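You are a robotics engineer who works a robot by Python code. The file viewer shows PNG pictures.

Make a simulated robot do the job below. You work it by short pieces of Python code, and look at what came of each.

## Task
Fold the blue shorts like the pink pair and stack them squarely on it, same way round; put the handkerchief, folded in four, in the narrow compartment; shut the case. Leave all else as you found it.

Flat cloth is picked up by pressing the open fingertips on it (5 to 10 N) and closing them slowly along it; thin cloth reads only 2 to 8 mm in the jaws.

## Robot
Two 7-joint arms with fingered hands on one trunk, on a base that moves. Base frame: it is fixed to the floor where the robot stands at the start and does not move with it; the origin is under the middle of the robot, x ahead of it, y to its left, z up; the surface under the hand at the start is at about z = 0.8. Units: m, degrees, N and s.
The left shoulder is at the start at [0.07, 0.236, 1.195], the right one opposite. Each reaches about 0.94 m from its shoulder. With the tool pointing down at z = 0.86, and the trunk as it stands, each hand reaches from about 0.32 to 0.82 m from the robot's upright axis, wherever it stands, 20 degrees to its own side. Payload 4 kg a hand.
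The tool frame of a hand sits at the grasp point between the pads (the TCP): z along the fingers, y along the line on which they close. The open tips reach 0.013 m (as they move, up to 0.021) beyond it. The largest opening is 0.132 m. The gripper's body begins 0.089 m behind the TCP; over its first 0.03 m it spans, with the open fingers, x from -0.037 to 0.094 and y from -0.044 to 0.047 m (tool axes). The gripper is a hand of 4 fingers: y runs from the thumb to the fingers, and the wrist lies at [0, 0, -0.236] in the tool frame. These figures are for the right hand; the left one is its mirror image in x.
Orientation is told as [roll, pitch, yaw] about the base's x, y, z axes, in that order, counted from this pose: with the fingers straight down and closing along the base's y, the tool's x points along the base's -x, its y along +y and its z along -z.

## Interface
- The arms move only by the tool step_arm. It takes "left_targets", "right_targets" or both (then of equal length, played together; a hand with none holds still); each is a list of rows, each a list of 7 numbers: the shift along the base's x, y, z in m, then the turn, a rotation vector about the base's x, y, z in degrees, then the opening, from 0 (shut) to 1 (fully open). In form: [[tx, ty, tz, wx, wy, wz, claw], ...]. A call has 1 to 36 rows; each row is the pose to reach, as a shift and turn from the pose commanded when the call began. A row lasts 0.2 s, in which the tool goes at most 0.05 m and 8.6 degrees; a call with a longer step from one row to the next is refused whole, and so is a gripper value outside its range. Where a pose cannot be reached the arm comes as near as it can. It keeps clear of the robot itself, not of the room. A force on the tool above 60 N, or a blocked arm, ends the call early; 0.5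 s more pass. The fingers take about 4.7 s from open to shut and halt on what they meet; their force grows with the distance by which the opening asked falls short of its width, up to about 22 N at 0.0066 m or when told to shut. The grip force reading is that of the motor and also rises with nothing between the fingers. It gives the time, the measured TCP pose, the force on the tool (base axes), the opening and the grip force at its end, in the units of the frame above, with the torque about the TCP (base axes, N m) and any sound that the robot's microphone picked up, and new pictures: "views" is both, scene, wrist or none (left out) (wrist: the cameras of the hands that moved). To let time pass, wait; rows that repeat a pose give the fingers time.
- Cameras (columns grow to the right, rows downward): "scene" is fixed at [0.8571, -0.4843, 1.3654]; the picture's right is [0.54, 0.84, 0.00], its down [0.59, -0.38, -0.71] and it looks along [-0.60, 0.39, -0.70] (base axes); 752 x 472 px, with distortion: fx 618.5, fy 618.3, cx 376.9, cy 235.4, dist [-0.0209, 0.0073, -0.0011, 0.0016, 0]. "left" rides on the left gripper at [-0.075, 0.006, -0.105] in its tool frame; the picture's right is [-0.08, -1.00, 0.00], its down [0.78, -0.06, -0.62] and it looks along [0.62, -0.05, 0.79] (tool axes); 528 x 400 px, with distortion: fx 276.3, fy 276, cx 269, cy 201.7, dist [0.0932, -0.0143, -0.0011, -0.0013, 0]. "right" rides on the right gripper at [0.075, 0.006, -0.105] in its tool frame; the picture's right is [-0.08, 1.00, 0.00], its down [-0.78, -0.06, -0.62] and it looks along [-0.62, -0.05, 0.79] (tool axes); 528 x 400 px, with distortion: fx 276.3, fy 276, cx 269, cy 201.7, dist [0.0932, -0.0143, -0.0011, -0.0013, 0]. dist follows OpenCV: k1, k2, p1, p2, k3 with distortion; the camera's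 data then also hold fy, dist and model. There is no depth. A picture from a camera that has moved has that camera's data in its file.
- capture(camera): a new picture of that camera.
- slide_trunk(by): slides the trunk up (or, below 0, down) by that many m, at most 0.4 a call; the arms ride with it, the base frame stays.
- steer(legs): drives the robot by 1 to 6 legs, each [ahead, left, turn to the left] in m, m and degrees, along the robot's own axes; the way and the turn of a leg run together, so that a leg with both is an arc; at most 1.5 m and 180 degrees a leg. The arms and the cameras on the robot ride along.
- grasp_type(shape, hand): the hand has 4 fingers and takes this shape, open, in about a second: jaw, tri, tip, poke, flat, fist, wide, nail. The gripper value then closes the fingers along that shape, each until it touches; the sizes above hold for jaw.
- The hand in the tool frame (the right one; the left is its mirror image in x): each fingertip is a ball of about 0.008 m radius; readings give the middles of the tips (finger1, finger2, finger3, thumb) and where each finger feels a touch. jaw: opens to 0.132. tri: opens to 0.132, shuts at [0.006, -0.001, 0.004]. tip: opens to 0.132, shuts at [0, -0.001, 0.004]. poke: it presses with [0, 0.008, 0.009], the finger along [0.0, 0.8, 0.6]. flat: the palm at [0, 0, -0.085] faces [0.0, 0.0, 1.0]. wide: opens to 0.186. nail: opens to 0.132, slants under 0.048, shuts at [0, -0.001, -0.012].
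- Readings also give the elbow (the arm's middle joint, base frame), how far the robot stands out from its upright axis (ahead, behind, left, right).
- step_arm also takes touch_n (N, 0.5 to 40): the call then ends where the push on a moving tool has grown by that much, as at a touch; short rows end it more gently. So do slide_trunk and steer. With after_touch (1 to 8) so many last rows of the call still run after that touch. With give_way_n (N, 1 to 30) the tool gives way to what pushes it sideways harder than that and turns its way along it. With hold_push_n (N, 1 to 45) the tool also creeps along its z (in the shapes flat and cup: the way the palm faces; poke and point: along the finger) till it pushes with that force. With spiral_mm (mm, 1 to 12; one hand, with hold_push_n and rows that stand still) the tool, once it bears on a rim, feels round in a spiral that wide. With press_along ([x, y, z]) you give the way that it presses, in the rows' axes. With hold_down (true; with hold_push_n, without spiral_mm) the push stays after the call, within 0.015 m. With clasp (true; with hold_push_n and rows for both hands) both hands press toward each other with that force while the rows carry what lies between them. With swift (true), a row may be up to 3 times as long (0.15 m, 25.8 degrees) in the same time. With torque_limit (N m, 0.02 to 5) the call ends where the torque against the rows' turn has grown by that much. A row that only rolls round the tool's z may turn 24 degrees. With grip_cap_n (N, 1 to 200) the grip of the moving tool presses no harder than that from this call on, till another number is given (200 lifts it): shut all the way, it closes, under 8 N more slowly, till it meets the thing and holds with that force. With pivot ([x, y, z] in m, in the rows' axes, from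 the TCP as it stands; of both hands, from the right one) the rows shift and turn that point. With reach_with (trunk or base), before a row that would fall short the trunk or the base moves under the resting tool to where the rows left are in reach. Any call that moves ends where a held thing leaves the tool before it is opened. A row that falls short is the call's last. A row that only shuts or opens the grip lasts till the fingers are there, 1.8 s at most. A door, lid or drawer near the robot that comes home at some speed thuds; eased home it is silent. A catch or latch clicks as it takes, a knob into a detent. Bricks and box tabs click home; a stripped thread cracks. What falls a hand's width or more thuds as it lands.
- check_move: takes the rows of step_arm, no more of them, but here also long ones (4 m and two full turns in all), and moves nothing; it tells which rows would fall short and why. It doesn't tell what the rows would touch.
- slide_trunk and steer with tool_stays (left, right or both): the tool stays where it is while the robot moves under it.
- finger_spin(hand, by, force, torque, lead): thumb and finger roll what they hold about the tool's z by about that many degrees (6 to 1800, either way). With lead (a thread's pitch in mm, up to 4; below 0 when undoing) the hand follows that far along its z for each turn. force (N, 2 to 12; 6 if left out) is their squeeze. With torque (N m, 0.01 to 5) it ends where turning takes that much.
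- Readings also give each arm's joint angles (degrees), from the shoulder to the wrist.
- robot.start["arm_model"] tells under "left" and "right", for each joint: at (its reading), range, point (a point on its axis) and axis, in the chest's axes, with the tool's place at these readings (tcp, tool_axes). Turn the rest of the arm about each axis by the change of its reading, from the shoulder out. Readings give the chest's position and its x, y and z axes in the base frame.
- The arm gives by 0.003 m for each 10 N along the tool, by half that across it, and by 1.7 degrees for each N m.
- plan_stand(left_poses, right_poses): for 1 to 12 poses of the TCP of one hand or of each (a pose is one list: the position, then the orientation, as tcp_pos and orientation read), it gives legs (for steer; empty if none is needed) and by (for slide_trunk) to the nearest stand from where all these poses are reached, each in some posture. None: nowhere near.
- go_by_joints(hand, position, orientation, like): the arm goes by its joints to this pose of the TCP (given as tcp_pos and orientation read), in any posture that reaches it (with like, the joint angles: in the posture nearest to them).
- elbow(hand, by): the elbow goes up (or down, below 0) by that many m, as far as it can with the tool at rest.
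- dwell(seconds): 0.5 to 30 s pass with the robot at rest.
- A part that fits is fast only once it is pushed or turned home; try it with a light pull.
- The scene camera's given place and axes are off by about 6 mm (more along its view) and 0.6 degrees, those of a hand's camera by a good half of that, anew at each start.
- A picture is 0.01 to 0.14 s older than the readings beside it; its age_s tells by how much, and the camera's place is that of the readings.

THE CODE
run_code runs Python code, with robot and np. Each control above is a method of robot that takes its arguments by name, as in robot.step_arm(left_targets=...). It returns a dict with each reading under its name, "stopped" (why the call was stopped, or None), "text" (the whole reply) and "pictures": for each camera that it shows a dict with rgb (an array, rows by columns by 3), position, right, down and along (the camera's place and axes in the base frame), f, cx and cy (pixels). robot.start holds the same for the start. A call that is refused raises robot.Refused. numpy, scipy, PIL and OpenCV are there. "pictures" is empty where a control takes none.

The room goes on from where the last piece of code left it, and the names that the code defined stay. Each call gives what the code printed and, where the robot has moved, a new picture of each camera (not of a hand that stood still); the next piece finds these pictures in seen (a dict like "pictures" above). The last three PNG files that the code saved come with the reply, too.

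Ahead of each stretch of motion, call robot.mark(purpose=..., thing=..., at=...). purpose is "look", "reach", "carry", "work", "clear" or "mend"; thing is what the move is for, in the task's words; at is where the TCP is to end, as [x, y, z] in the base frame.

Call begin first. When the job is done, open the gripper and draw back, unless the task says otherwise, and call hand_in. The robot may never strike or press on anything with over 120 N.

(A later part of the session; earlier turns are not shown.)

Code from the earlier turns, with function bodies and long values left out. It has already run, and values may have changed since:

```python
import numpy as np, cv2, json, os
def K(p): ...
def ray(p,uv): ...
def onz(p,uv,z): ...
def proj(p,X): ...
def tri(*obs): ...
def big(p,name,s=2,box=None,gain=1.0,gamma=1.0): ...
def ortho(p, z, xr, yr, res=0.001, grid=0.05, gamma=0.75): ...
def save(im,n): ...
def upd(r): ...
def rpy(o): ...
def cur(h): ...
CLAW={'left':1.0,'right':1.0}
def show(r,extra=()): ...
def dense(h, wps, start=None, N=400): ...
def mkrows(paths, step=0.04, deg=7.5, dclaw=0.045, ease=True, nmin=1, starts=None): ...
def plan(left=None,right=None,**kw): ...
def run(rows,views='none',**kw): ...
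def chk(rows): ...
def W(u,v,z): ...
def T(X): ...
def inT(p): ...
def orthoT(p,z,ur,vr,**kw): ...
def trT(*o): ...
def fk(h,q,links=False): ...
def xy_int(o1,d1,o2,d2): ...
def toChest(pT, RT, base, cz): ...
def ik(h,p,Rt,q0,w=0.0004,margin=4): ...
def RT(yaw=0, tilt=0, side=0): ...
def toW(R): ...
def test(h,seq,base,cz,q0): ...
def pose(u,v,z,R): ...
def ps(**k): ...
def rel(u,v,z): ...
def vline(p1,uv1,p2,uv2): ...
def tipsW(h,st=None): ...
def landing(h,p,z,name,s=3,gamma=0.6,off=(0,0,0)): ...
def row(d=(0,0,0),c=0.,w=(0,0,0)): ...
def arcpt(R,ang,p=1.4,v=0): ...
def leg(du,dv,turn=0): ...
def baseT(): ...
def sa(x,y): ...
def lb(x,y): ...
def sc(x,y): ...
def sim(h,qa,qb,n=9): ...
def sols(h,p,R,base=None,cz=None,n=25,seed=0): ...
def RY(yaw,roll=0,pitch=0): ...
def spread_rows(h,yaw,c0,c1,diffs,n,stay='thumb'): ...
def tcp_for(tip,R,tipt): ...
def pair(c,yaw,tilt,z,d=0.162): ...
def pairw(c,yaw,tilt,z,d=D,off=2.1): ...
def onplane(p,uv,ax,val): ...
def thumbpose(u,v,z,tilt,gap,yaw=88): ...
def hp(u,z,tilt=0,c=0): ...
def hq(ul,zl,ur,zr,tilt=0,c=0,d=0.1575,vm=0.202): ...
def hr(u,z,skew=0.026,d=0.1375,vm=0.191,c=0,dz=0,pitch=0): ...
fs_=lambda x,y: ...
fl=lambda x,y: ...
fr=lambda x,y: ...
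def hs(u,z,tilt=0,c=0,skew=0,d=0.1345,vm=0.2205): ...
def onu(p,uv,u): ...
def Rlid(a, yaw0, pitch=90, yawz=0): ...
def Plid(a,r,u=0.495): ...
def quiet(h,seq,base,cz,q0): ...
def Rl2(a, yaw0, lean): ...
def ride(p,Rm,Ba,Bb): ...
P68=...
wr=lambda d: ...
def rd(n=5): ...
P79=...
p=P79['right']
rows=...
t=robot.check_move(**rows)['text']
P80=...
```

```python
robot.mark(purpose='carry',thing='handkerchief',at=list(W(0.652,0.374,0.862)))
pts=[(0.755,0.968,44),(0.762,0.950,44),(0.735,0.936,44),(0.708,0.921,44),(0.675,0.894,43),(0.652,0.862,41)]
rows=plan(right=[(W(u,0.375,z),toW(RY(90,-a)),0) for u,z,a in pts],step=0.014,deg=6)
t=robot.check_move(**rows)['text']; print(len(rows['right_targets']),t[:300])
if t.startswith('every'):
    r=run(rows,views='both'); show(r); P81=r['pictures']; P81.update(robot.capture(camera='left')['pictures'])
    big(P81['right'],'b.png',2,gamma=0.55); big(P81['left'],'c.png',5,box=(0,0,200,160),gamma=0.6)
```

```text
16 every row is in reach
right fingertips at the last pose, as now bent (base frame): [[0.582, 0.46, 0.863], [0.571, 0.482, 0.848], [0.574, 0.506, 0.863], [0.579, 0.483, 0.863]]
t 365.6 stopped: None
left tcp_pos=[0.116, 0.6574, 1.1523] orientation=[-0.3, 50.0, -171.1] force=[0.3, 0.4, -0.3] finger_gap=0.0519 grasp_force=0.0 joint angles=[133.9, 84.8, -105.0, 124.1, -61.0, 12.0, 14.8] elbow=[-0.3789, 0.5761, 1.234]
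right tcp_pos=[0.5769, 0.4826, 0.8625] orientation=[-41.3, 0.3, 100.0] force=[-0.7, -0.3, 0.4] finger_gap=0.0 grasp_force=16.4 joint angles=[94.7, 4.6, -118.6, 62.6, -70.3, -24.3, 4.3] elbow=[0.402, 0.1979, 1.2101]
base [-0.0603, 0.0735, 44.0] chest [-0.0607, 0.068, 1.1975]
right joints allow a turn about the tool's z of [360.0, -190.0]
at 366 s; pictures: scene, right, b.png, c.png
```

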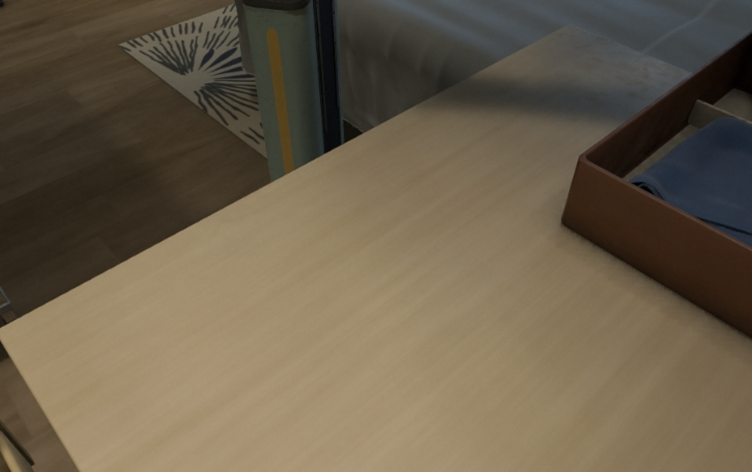

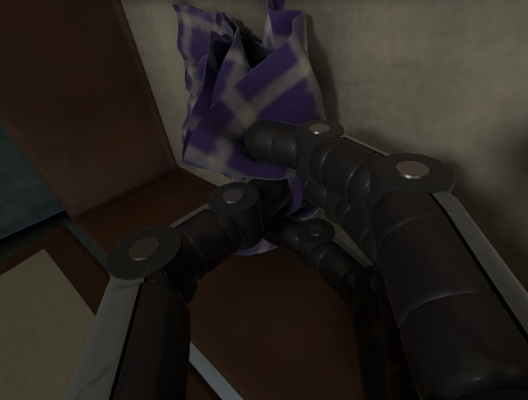

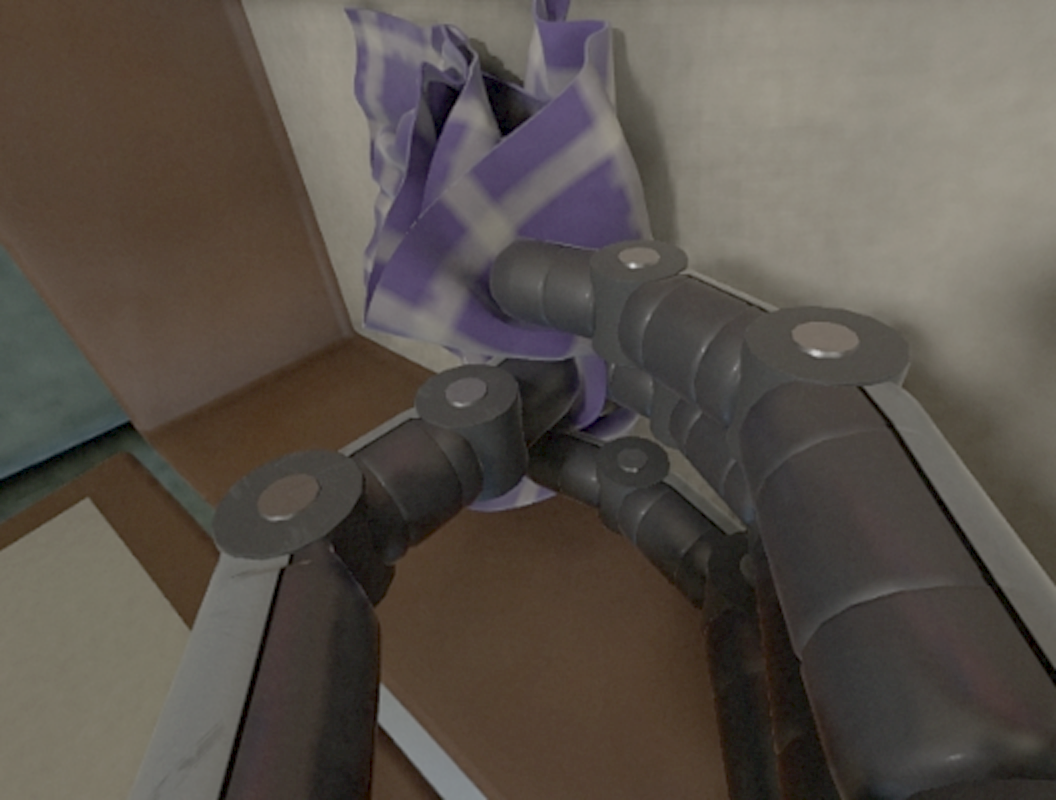

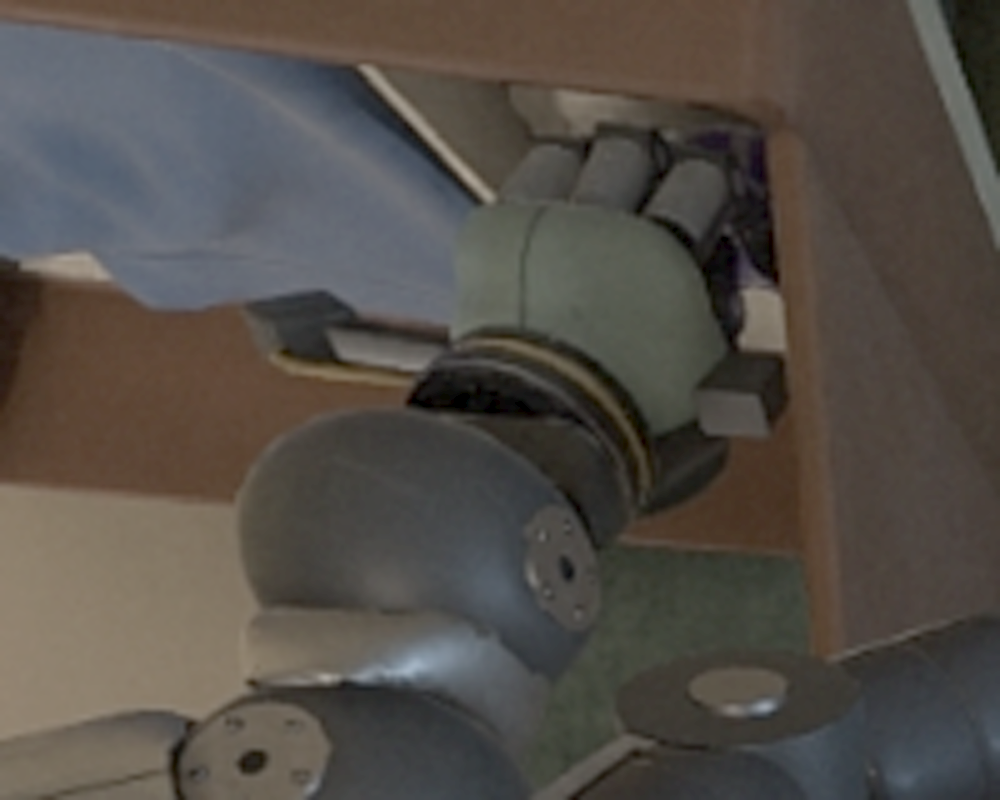

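```python
p=P81['right']; print('cam',T(np.array(p['position'])))
for nm,uv,z in (('upper half corner',(347,10),0.812),('upper half crimp',(448,27),0.82),('lower half corner',(552,0),0.815),('lower kink',(608,22),0.815),('lower belly',(650,235),0.812),('far floor edge',(350,330),0.808),('back floor edge',(445,372),0.808)):
    print(nm,T(onz(p,(uv[0]/2,uv[1]/2),z)).round(3))
big(p,'a.png',5,box=(150,0,370,220),gamma=0.5)
```

```text
cam [0.57762626 0.30147636 0.9382    ]
upper half corner [0.77  0.311 0.812]
upper half crimp [0.714 0.314 0.82 ]
lower half corner [0.682 0.31  0.815]
lower kink [0.667 0.314 0.815]
lower belly [0.654 0.36  0.812]
far floor edge [0.851 0.456 0.808]
back floor edge [0.768 0.452 0.808]
at 366 s; pictures: a.png
```

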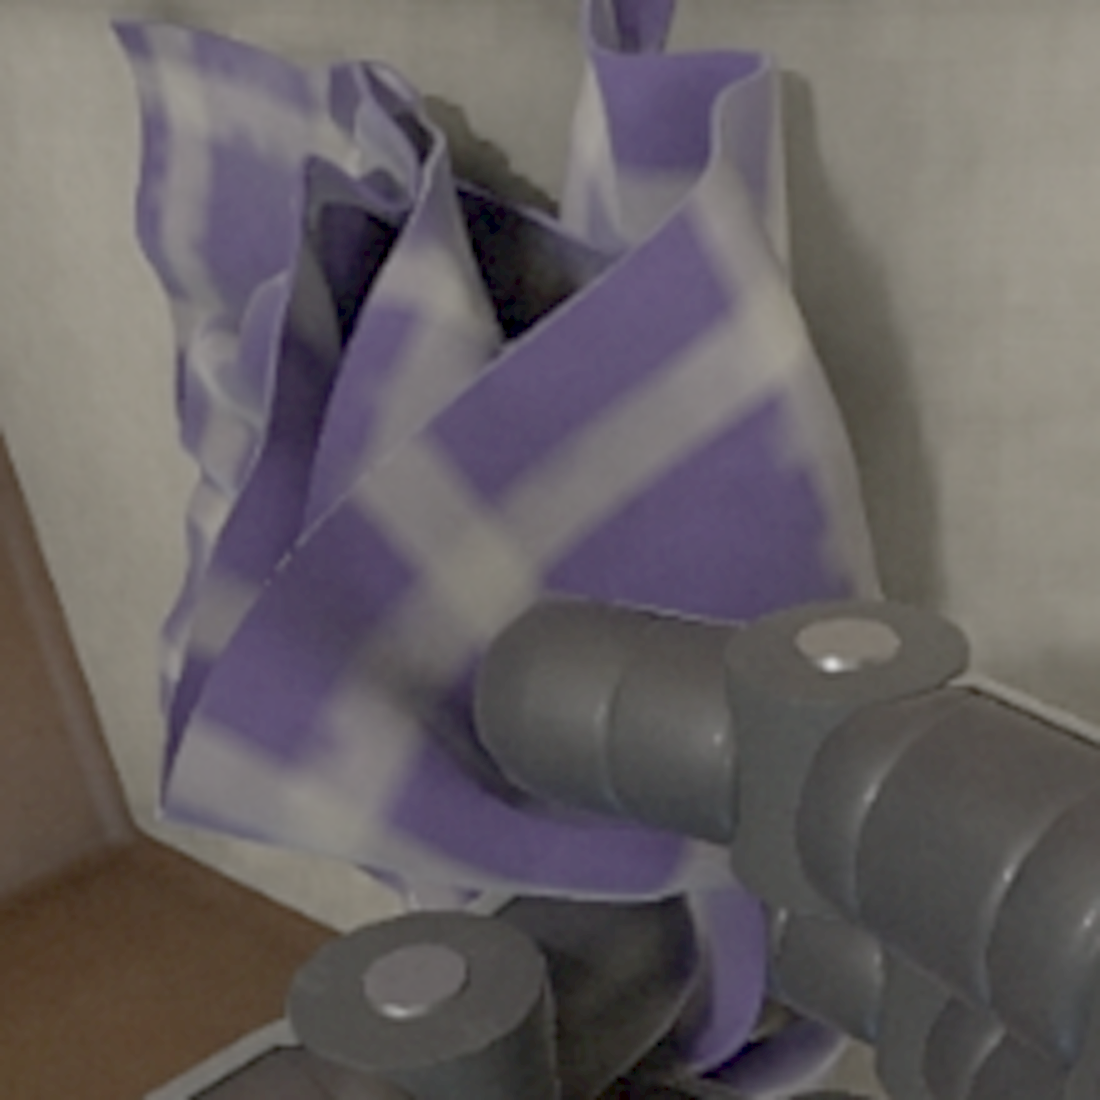

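```python
robot.mark(purpose='carry',thing='handkerchief',at=list(W(0.578,0.381,0.845)))
pts=[(0.625,0.378,0.858,34),(0.60,0.380,0.852,25),(0.578,0.381,0.845,17)]
for u,v,z,a in pts: print('clear',(u-0.495)*np.cos(np.radians(a))-(0.91-z)*np.sin(np.radians(a)))
rows=plan(right=[(W(u,v,z),toW(RY(90,-a)),0) for u,v,z,a in pts],step=0.012,deg=5)
t=robot.check_move(**rows)['text']; print(len(rows['right_targets']),t[:300])
if t.startswith('every'):
    r=run(rows,views='both'); show(r); P82=r['pictures']; P82.update(robot.capture(camera='left')['pictures'])
    big(P82['right'],'b.png',4,box=(90,0,390,260),gamma=0.5); big(P82['left'],'c.png',5,box=(0,0,200,160),gamma=0.6); big(P82['scene'],'a.png',8,box=(640,20,752,160),gamma=0.6)
```

```text
clear 0.07869685345167654
clear 0.07065045845788763
clear 0.060369133937954
8 every row is in reach
right fingertips at the last pose, as now bent (base frame): [[0.509, 0.453, 0.844], [0.492, 0.474, 0.834], [0.501, 0.499, 0.844], [0.506, 0.476, 0.845]]
t 367.6 stopped: None
left tcp_pos=[0.116, 0.6575, 1.1522] orientation=[-0.3, 50.0, -171.1] force=[0.2, 0.3, -0.2] finger_gap=0.0519 grasp_force=0.1 joint angles=[133.9, 84.8, -105.0, 124.1, -61.0, 12.0, 14.8] elbow=[-0.3789, 0.5761, 1.234]
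right tcp_pos=[0.5028, 0.4756, 0.8448] orientation=[-16.8, 0.1, 100.1] force=[-0.9, 0.0, 0.1] finger_gap=0.0 grasp_force=16.0 joint angles=[93.4, 5.8, -109.5, 58.1, -75.1, -4.0, -2.6] elbow=[0.4058, 0.1939, 1.2073]
base [-0.0603, 0.0735, 44.0] chest [-0.0607, 0.0681, 1.1975]
right joints allow a turn about the tool's z of [180.0, -190.0]
at 368 s; pictures: scene, right, b.png, c.png, a.png
```

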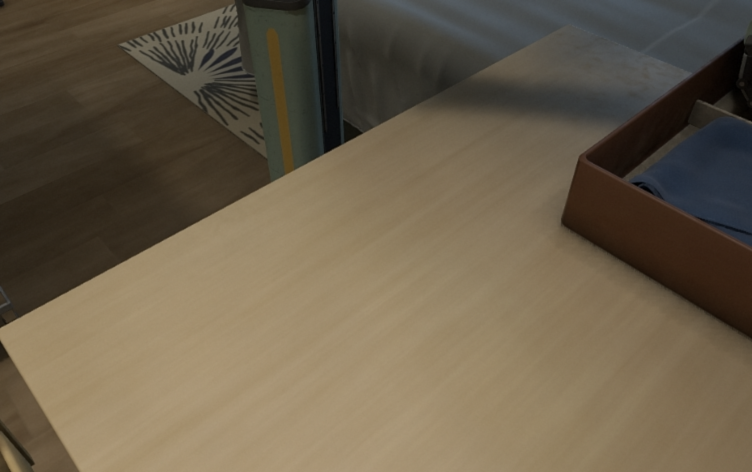

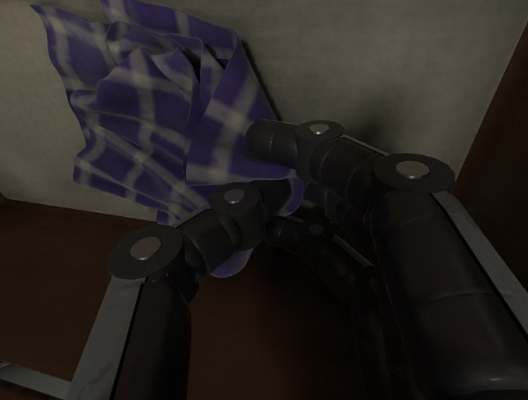

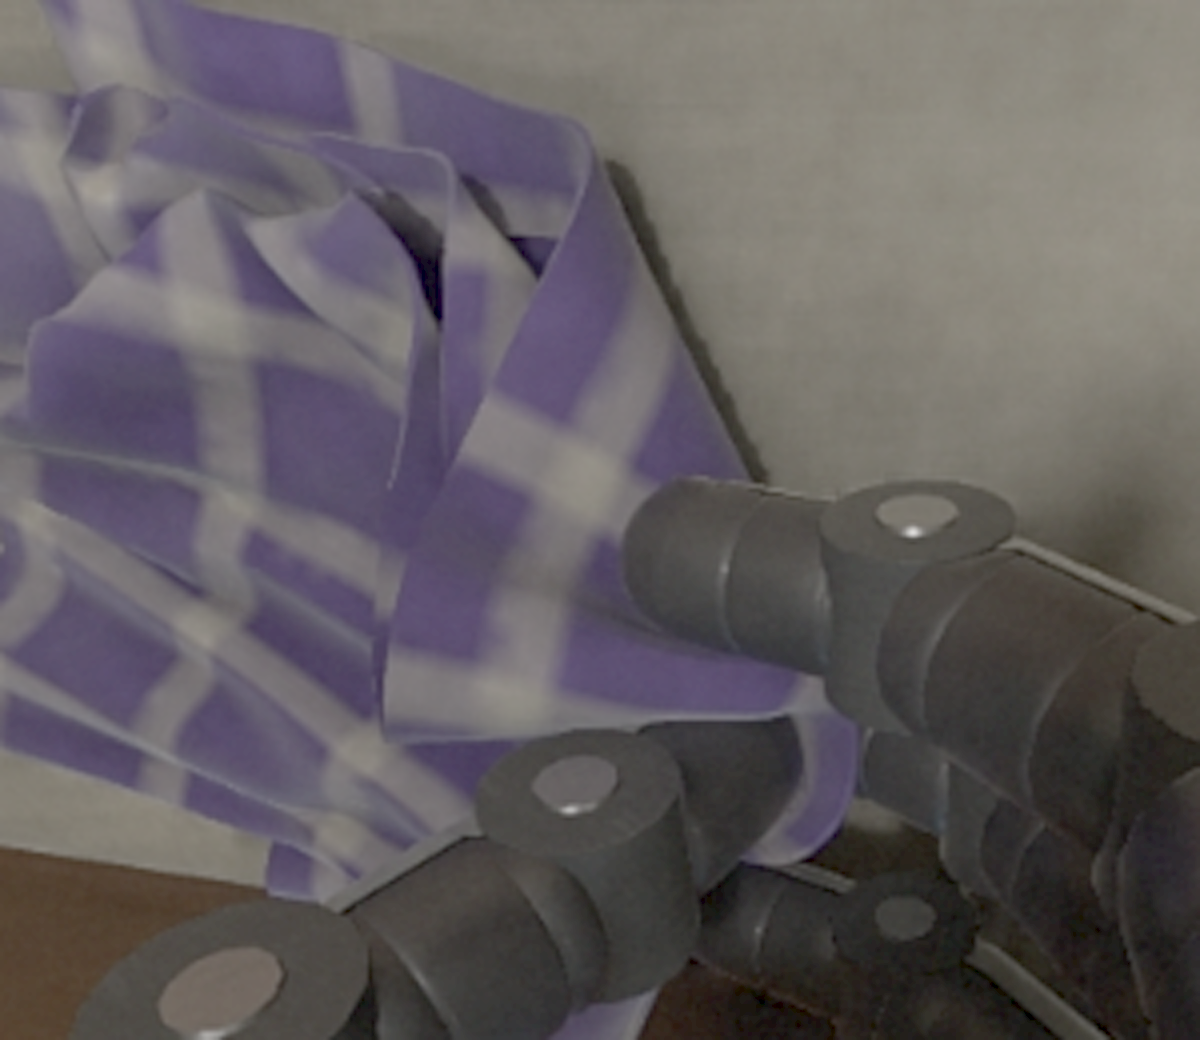

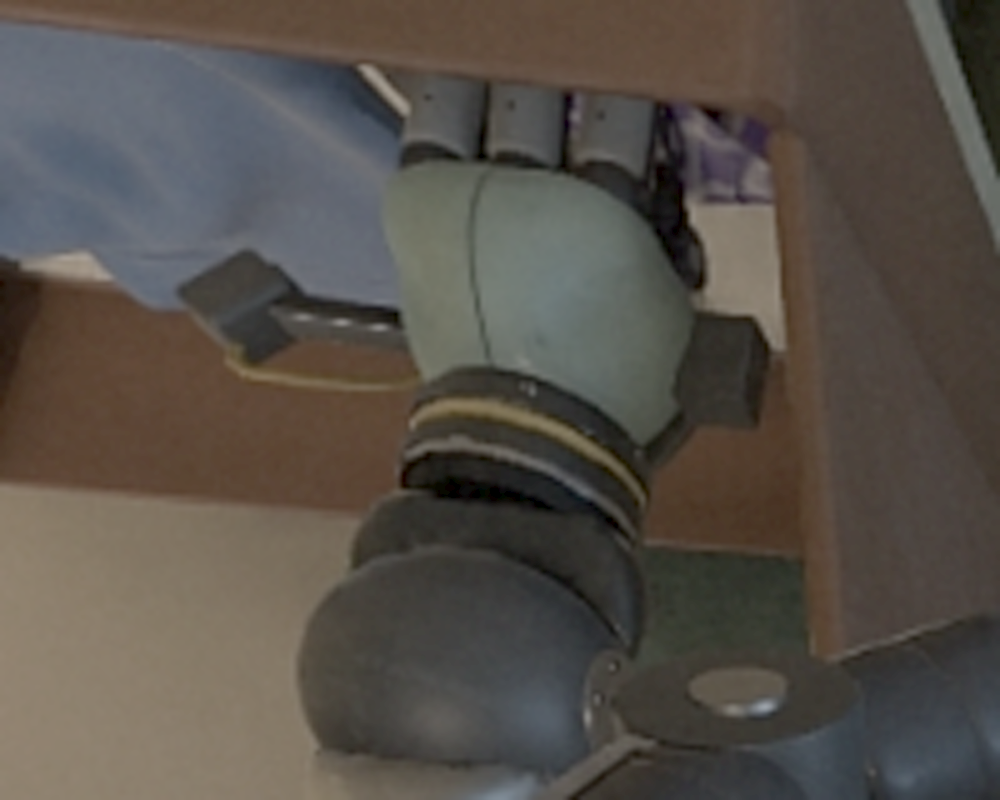

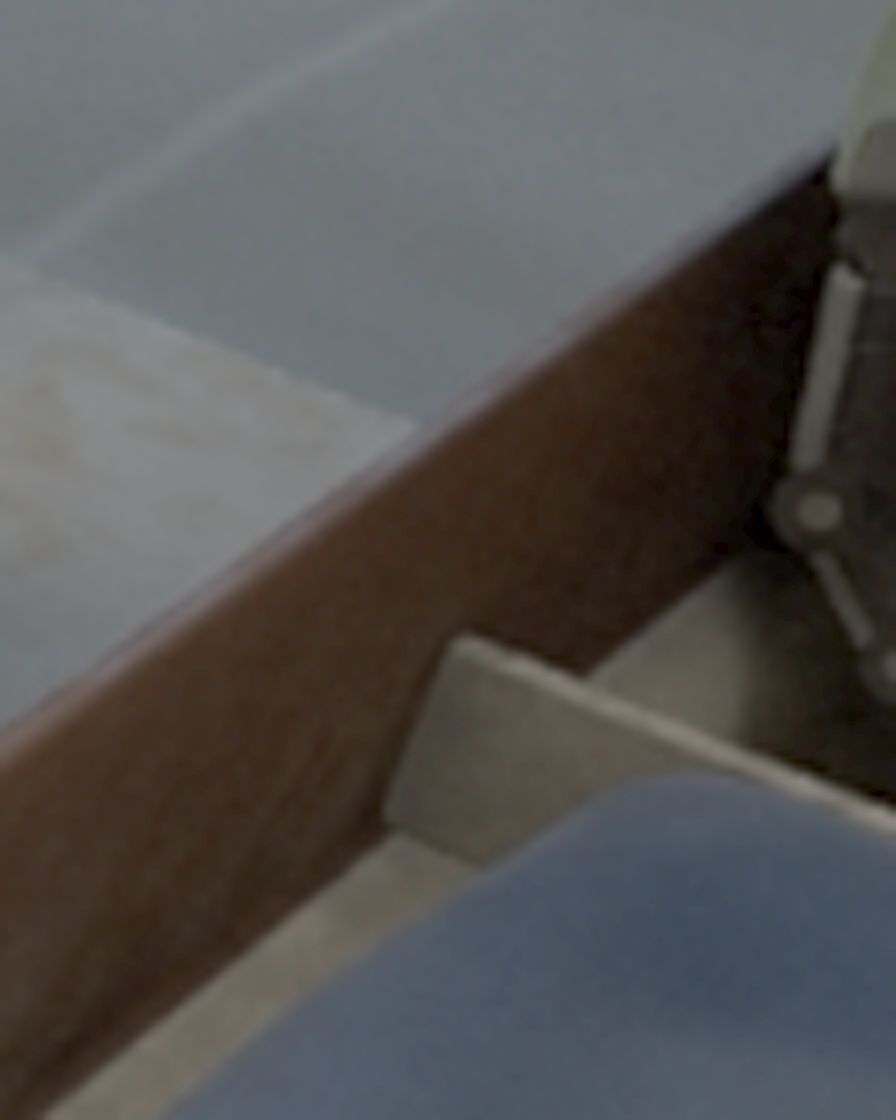

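```python
rows=plan(right=[(W(0.572,0.380,0.836),toW(RY(90,-10)),0),(W(0.570,0.379,0.829),toW(RY(90,-4)),0)],step=0.008,deg=5)
r=run(rows,views='wrist'); show(r); big(r['pictures']['right'],'a.png',2,gamma=0.5)
robot.mark(purpose='clear',thing='handkerchief',at=list(W(0.576,0.379,0.829)))
r=robot.step_arm(right_targets=[row((0.002,0,0),0.1),row((0.004,0,0),0.16),row((0.006,0,0),0.22),row((0.006,0,0),0.27)],views='wrist'); upd(r); CLAW['right']=0.27; show(r)
P83=r['pictures']; big(P83['right'],'b.png',2,gamma=0.5)
```

```text
t 368.9 stopped: None
left tcp_pos=[0.116, 0.6577, 1.152] orientation=[-0.3, 50.0, -171.0] force=[0.0, 0.4, -0.2] finger_gap=0.0519 grasp_force=0.0 joint angles=[133.2, 85.0, -104.5, 124.2, -60.9, 11.8, 14.7] elbow=[-0.3789, 0.5748, 1.2341]
right tcp_pos=[0.4958, 0.4724, 0.8293] orientation=[-4.0, -0.2, 100.1] force=[-0.7, 0.1, 0.5] finger_gap=0.0 grasp_force=15.6 joint angles=[92.4, 2.5, -114.4, 45.0, -73.4, 14.7, -11.2] elbow=[0.392, 0.208, 1.1999]
base [-0.0603, 0.0735, 44.0] chest [-0.0607, 0.0683, 1.1992]
right joints allow a turn about the tool's z of [190.0, -180.0]
t 370.5 stopped: None
left tcp_pos=[0.116, 0.6575, 1.1523] orientation=[-0.3, 50.0, -171.1] force=[0.0, 0.3, -0.3] finger_gap=0.0519 grasp_force=0.1 joint angles=[133.2, 85.0, -104.5, 124.2, -60.9, 11.8, 14.7] elbow=[-0.3789, 0.5748, 1.2341]
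right tcp_pos=[0.5011, 0.4727, 0.8286] orientation=[-4.1, -0.2, 100.0] force=[-0.9, 0.0, 0.5] finger_gap=0.035 grasp_force=0.0 joint angles=[92.2, 2.0, -115.0, 43.3, -73.3, 15.4, -12.2] elbow=[0.3902, 0.2099, 1.1979]
base [-0.0603, 0.0735, 44.0] chest [-0.0607, 0.0681, 1.1992]
right joints allow a turn about the tool's z of [190.0, -180.0]
at 371 s; pictures: scene, right, a.png, b.png
```

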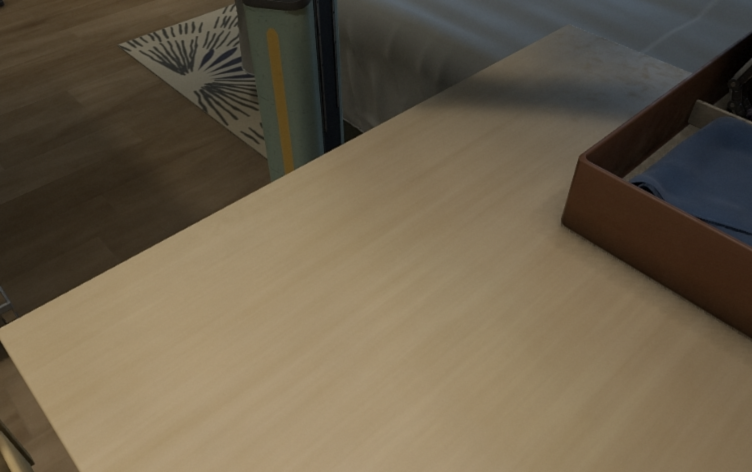

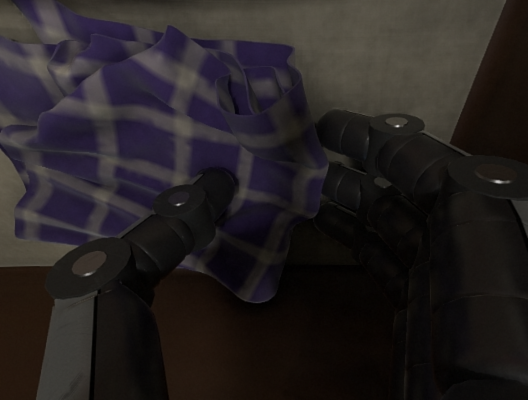

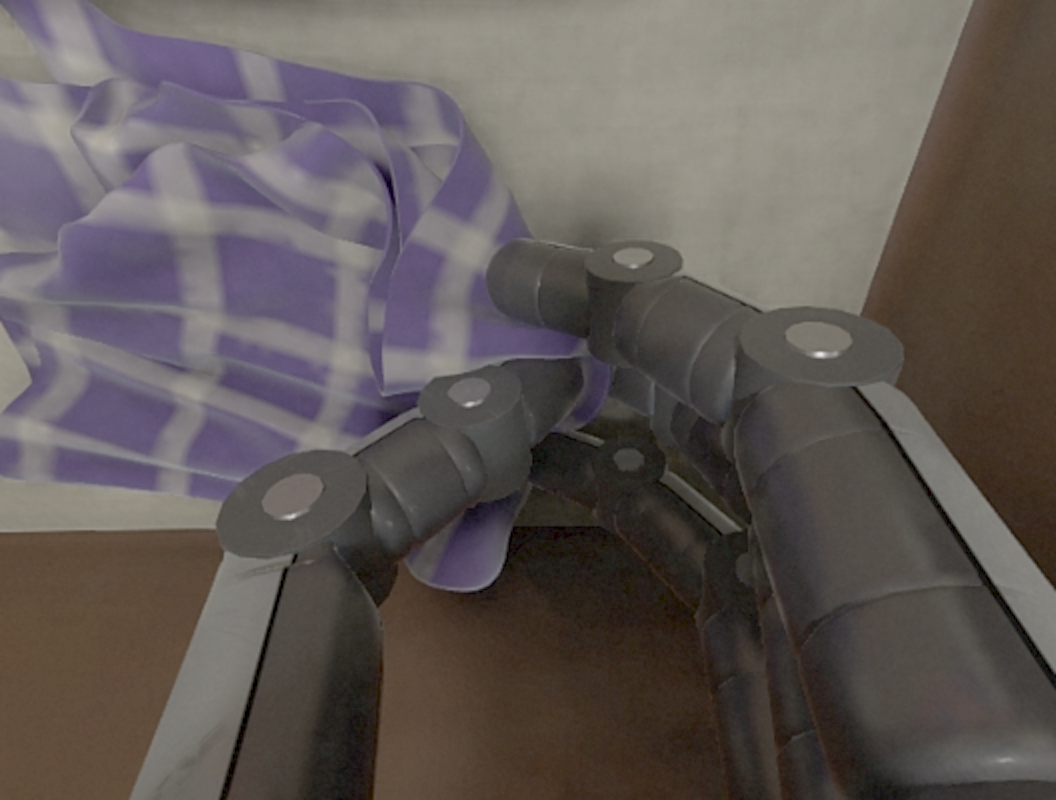

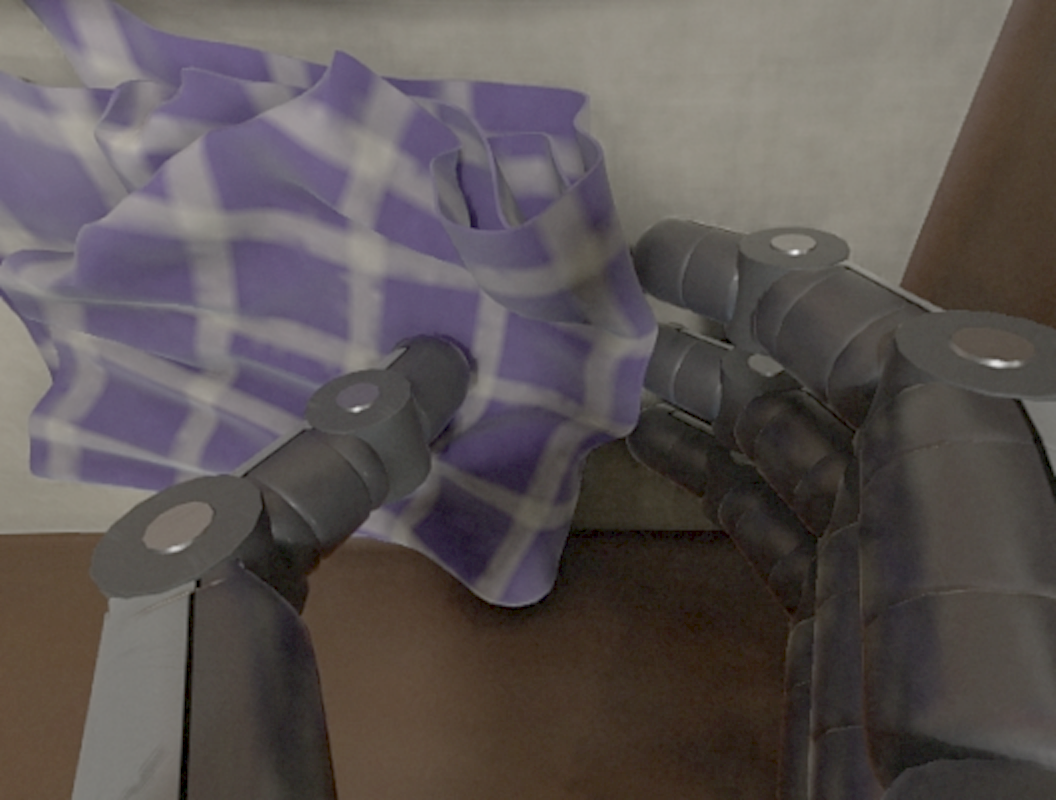

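```python
robot.mark(purpose='clear',thing='handkerchief',at=list(W(0.615,0.372,0.915)))
rows=plan(right=[(W(0.576,0.379,0.86),None,0.30),(W(0.59,0.376,0.89),toW(RY(90,-4)),0.42),(W(0.62,0.372,0.915),toW(RY(90,-6)),0.58)],step=0.015)
print(robot.check_move(**rows)['text'][:60])
r=run(rows,views='both'); show(r); P84=r['pictures']; P84.update(robot.capture(camera='left')['pictures'])
big(P84['right'],'b.png',4,box=(110,0,420,230),gamma=0.5)
save(orthoT(P84['right'],0.815,(0.49,0.78),(0.27,0.48),res=0.0003,gamma=0.5),'a.png'); big(P84['left'],'c.png',8,box=(80,0,180,90),gamma=0.6)
```

```text
every row is in reach
right fingertips at the last pose, as 
t 373.0 stopped: None
left tcp_pos=[0.1158, 0.6577, 1.1521] orientation=[-0.3, 50.0, -171.0] force=[-0.1, 0.3, 0.0] finger_gap=0.0519 grasp_force=0.0 joint angles=[133.4, 84.9, -104.3, 124.1, -61.1, 12.0, 14.8] elbow=[-0.379, 0.576, 1.233]
right tcp_pos=[0.5454, 0.4744, 0.9156] orientation=[-5.8, 0.1, 100.1] force=[-0.9, 0.0, 0.2] finger_gap=0.0742 grasp_force=0.1 joint angles=[100.8, -2.0, -126.1, 34.7, -75.6, 30.2, -17.8] elbow=[0.372, 0.222, 1.243]
base [-0.0603, 0.0735, 44.0] chest [-0.0608, 0.0686, 1.1977]
right joints allow a turn about the tool's z of [200.0, -170.0]
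at 373 s; pictures: scene, right, b.png, a.png, c.png
```

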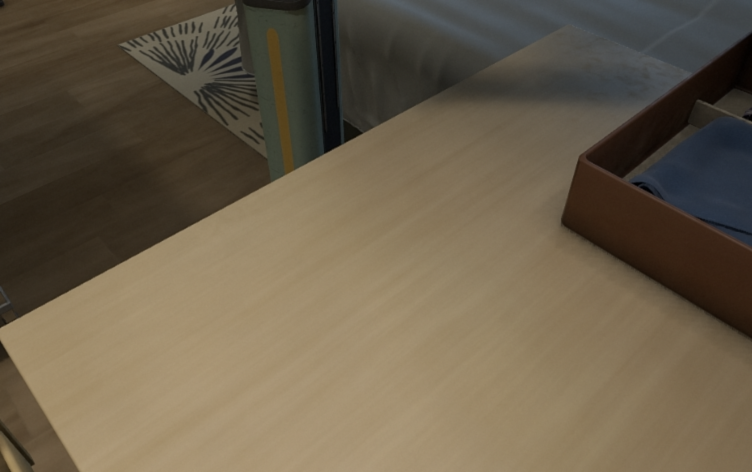

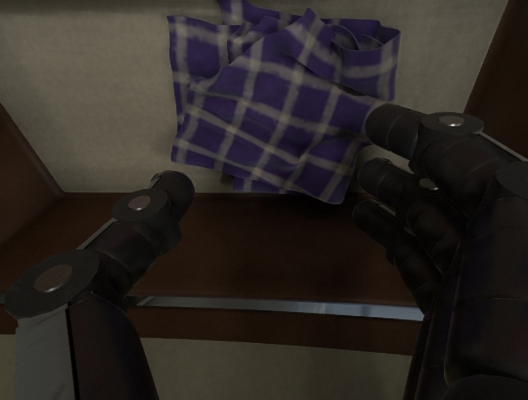

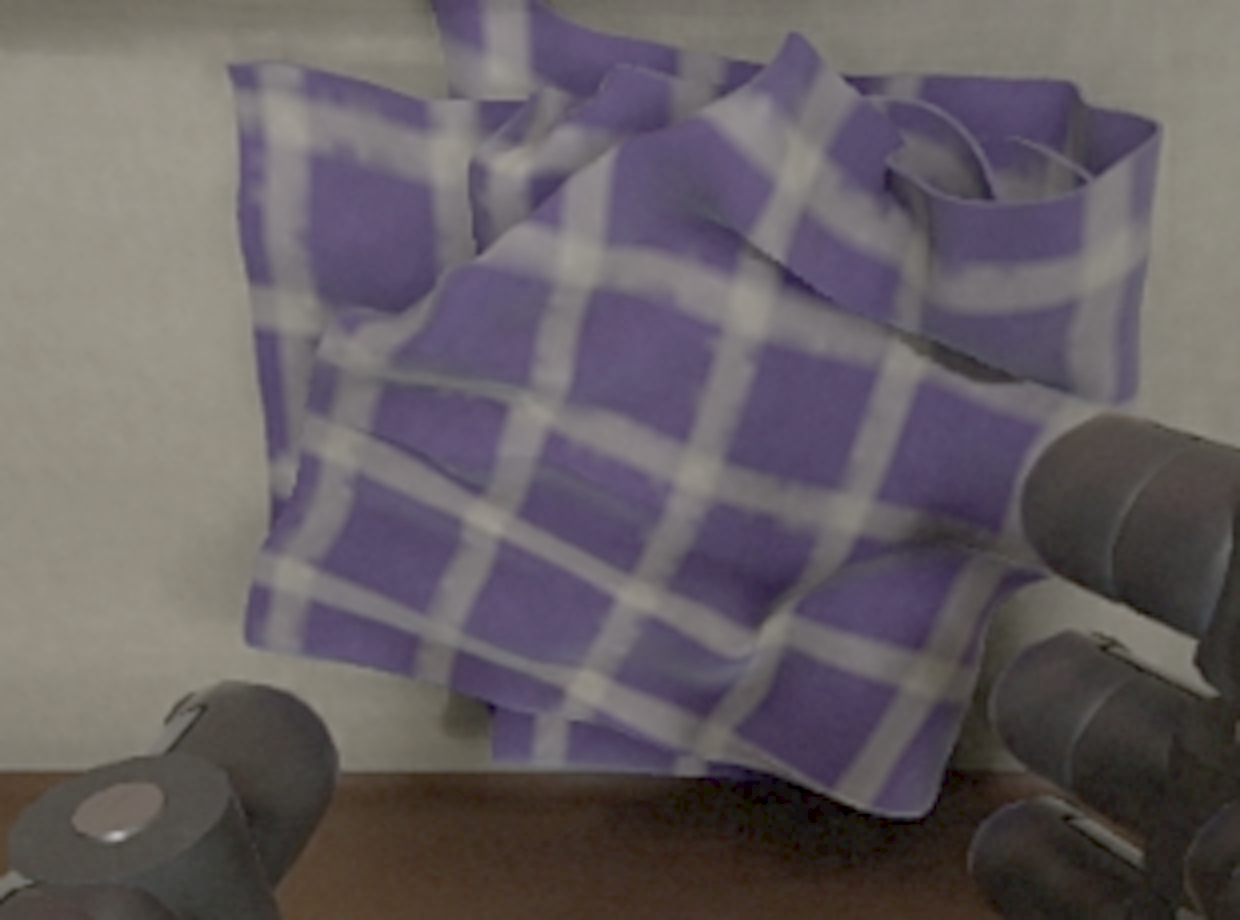

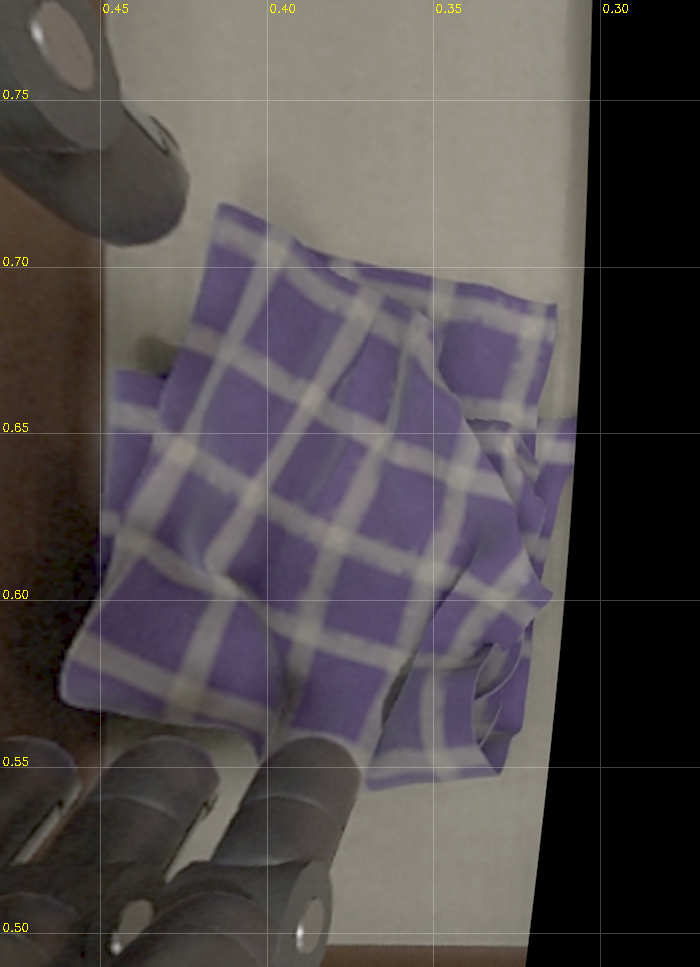

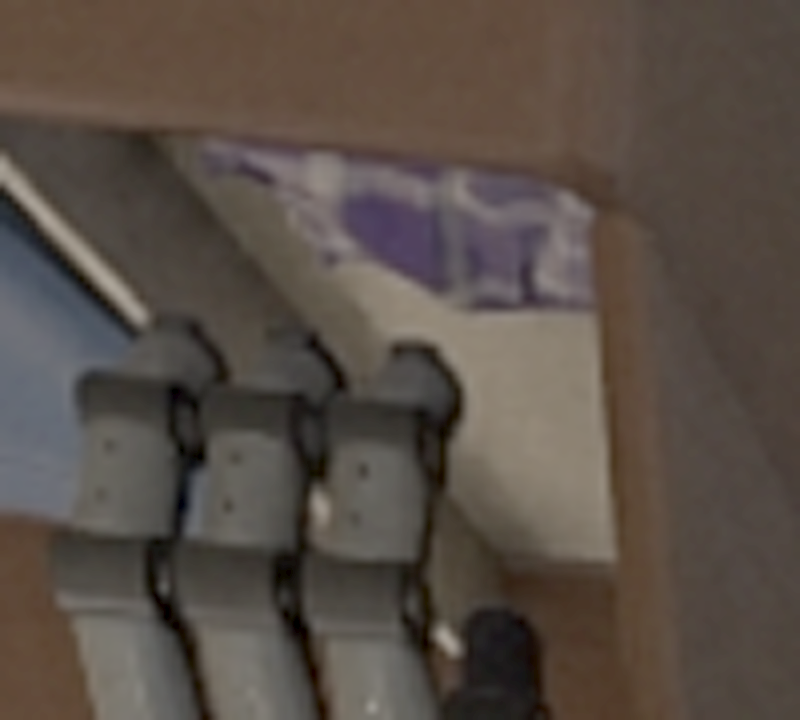

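```python
Rm=RY(82,-12); tipt=np.array([0,0.054,0.005])
def tcpR(tip,Rm,tt): return np.array(tip)-Rm.apply(np.diag([-1,1,-1])@tt)
q=tcpR((0.585,0.378,0.862),Rm,tipt); print(q)
robot.mark(purpose='mend',thing='handkerchief',at=list(W(*q)))
rows=plan(right=[(W(*q),toW(Rm),0.69)],step=0.015,deg=5)
t=robot.check_move(**rows)['text']; print(t[:300])
if t.startswith('every'):
    r=run(rows,views='wrist'); show(r); P85=r['pictures']; print([T(x).round(3) for x in tipsW('right')])
    big(P85['right'],'a.png',3,box=(100,0,480,290),gamma=0.5)
```

```text
[0.63627649 0.37079356 0.87811797]
every row is in reach
right fingertips at the last pose, as now bent (base frame): [[0.521, 0.451, 0.864], [0.52, 0.474, 0.864], [0.519, 0.497, 0.864], [0.609, 0.477, 0.884]]
t 374.3 stopped: None
left tcp_pos=[0.1161, 0.6573, 1.1523] orientation=[-0.3, 50.0, -171.1] force=[0.0, 0.3, -0.1] finger_gap=0.0519 grasp_force=0.1 joint angles=[133.4, 84.9, -104.3, 124.1, -61.1, 12.0, 14.8] elbow=[-0.379, 0.576, 1.233]
right tcp_pos=[0.5633, 0.4753, 0.8778] orientation=[-12.0, -0.2, 92.0] force=[-1.0, -0.1, 0.3] finger_gap=0.0881 grasp_force=0.1 joint angles=[96.9, -1.5, -124.1, 35.8, -72.7, 19.6, -7.6] elbow=[0.3759, 0.2222, 1.221]
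base [-0.0603, 0.0735, 44.0] chest [-0.0605, 0.0683, 1.1977]
right joints allow a turn about the tool's z of [190.0, -180.0]
[array([0.584, 0.355, 0.862]), array([0.587, 0.377, 0.863]), array([0.591, 0.401, 0.863]), array([0.691, 0.362, 0.885])]
at 374 s; pictures: scene, right, a.png
```

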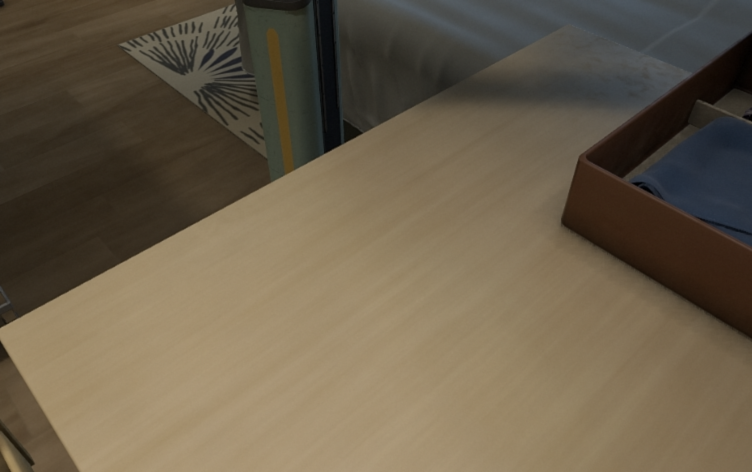

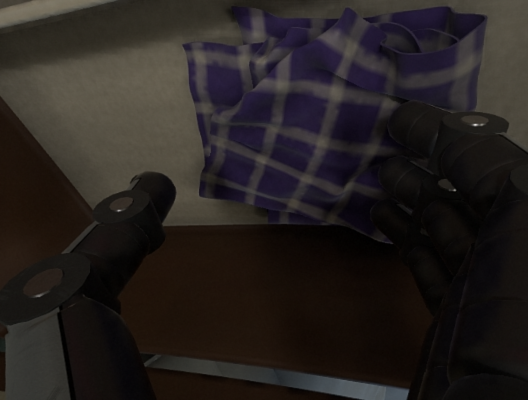

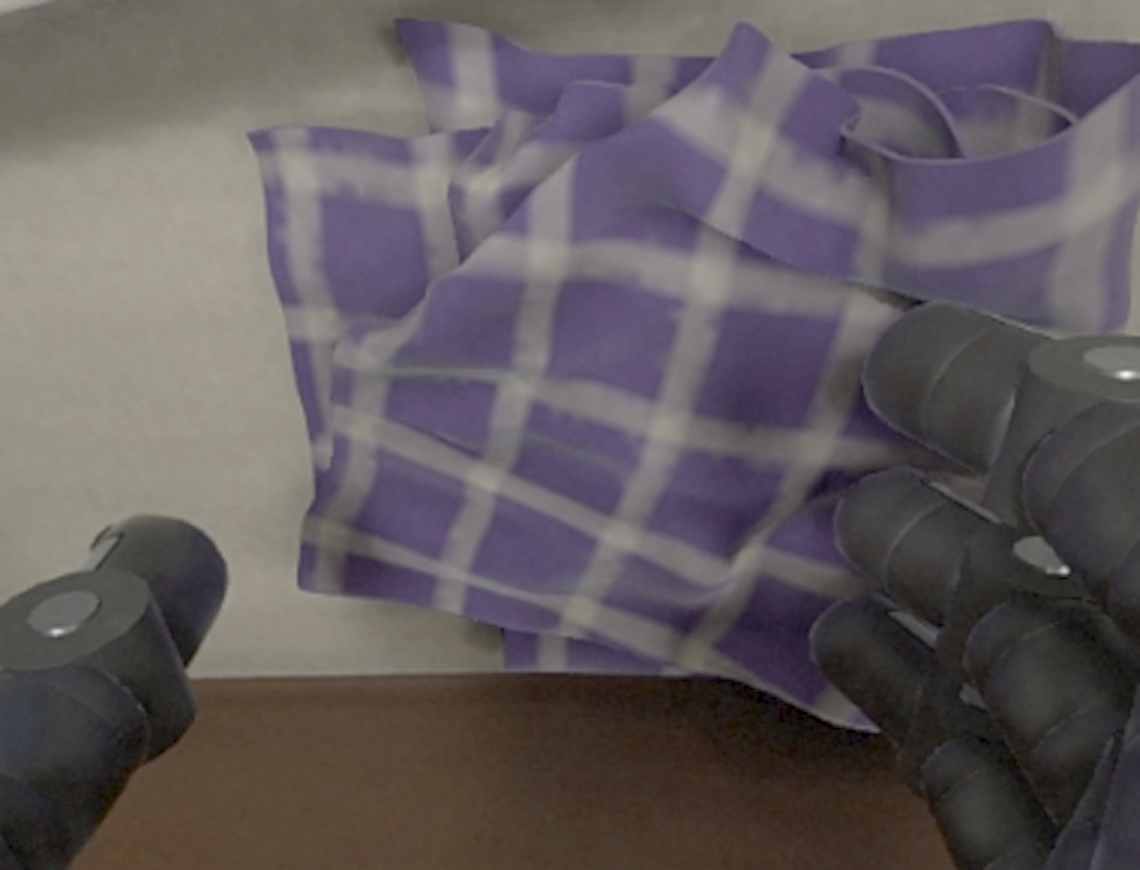

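```python
A=lambda x,y:(110+x/4,y/4); Bq=lambda x,y:(100+x/3,y/3)
for nm,a,b in (('A corner',(229,65),(249,133)),('s3c2',(750,303),(708,277)),('s3c3',(700,472),(668,429)),('s3c4',(638,597),(621,537)),('s4c3',(851,514),(812,447)),('s4c4',(770,635),(745,565)),('s2c2',(585,260),(545,254)),('s2c4',(487,520),(483,477)),('tip',(793,32),(743,22)),('s3c1',(795,172),(750,157)),('s5c1',(1110,262),(1092,200)),('far+v',(247,640),(298,585)),('low+v',(492,760),(505,668)),('edge5',(975,203),(925,163))):
    X,e=trT((P84['right'],A(*a)),(P85['right'],Bq(*b))); print(nm,X,e)
print(T(np.array(P84['right']['position'])),T(np.array(P85['right']['position'])))
```

```text
A corner [0.6905 0.314  0.8098] [np.float64(0.6), np.float64(0.7)]
s3c2 [0.607  0.3465 0.8311] [np.float64(1.1), np.float64(1.3)]
s3c3 [0.6158 0.372  0.8334] [np.float64(0.9), np.float64(1.1)]
s3c4 [0.6283 0.3962 0.8319] [np.float64(1.2), np.float64(1.4)]
s4c3 [0.5895 0.386  0.8204] [np.float64(0.2), np.float64(0.3)]
s4c4 [0.6035 0.4011 0.8381] [np.float64(1.2), np.float64(1.5)]
s2c2 [0.6335 0.3393 0.8286] [np.float64(0.1), np.float64(0.2)]
s2c4 [0.6582 0.3845 0.8217] [np.float64(0.5), np.float64(0.6)]
tip [0.6008 0.3176 0.7838] [np.float64(1.3), np.float64(1.5)]
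s3c1 [0.6002 0.327  0.8467] [np.float64(1.8), np.float64(2.4)]
s5c1 [0.5608 0.3386 0.8545] [np.float64(0.1), np.float64(0.2)]
far+v [0.7092 0.4048 0.8309] [np.float64(0.4), np.float64(0.4)]
low+v [0.6652 0.4391 0.8249] [np.float64(0.9), np.float64(1.0)]
edge5 [0.5784 0.3311 0.8521] [np.float64(0.6), np.float64(0.9)]
[0.60248956 0.29851388 1.0197    ] [0.59887455 0.30047136 0.9793    ]
at 374 s; pictures: none, as the robot has not moved
```

```python
tipt=np.array([0,0.0525,0.005]); Rm=RY(84,-11)
path=[(0.598,0.377,0.845),(0.598,0.377,0.8255),(0.578,0.380,0.8245),(0.558,0.383,0.824)]
robot.mark(purpose='work',thing='handkerchief',at=list(W(*tcpR(path[-1],Rm,tipt))))
rows=plan(right=[(W(*tcpR(x,Rm,tipt)),toW(Rm),0.69) for x in path],step=0.007,deg=5)
t=robot.check_move(**rows)['text']; print(len(rows['right_targets']),t[:100])
if t.startswith('every'):
    r=run(rows,views='wrist'); show(r); P86=r['pictures']; print([T(x).round(3) for x in tipsW('right')])
    big(P86['right'],'a.png',2,gamma=0.5)
    save(orthoT(P86['right'],0.818,(0.49,0.78),(0.27,0.48),res=0.0003,gamma=0.5),'b.png')
```

```text
13 every row is in reach
right fingertips at the last pose, as now bent (base frame): [[0.484, 0.452, 0
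t 377.1 stopped: None
left tcp_pos=[0.1159, 0.6575, 1.1522] orientation=[-0.3, 50.0, -171.0] force=[-0.1, 0.0, -0.2] finger_gap=0.0519 grasp_force=0.0 joint angles=[133.3, 84.9, -104.4, 124.1, -61.0, 12.0, 14.8] elbow=[-0.379, 0.576, 1.233]
right tcp_pos=[0.5339, 0.4782, 0.8395] orientation=[-11.1, 0.0, 93.5] force=[-0.7, -0.1, 0.3] finger_gap=0.0881 grasp_force=0.0 joint angles=[94.1, -0.3, -120.8, 41.3, -71.2, 14.3, -4.5] elbow=[0.381, 0.2181, 1.206]
base [-0.0604, 0.0735, 44.0] chest [-0.0607, 0.0683, 1.1977]
right joints allow a turn about the tool's z of [190.0, -180.0]
[array([0.556, 0.361, 0.824]), array([0.558, 0.384, 0.825]), array([0.561, 0.407, 0.825]), array([0.663, 0.371, 0.846])]
at 377 s; pictures: scene, right, a.png, b.png
```

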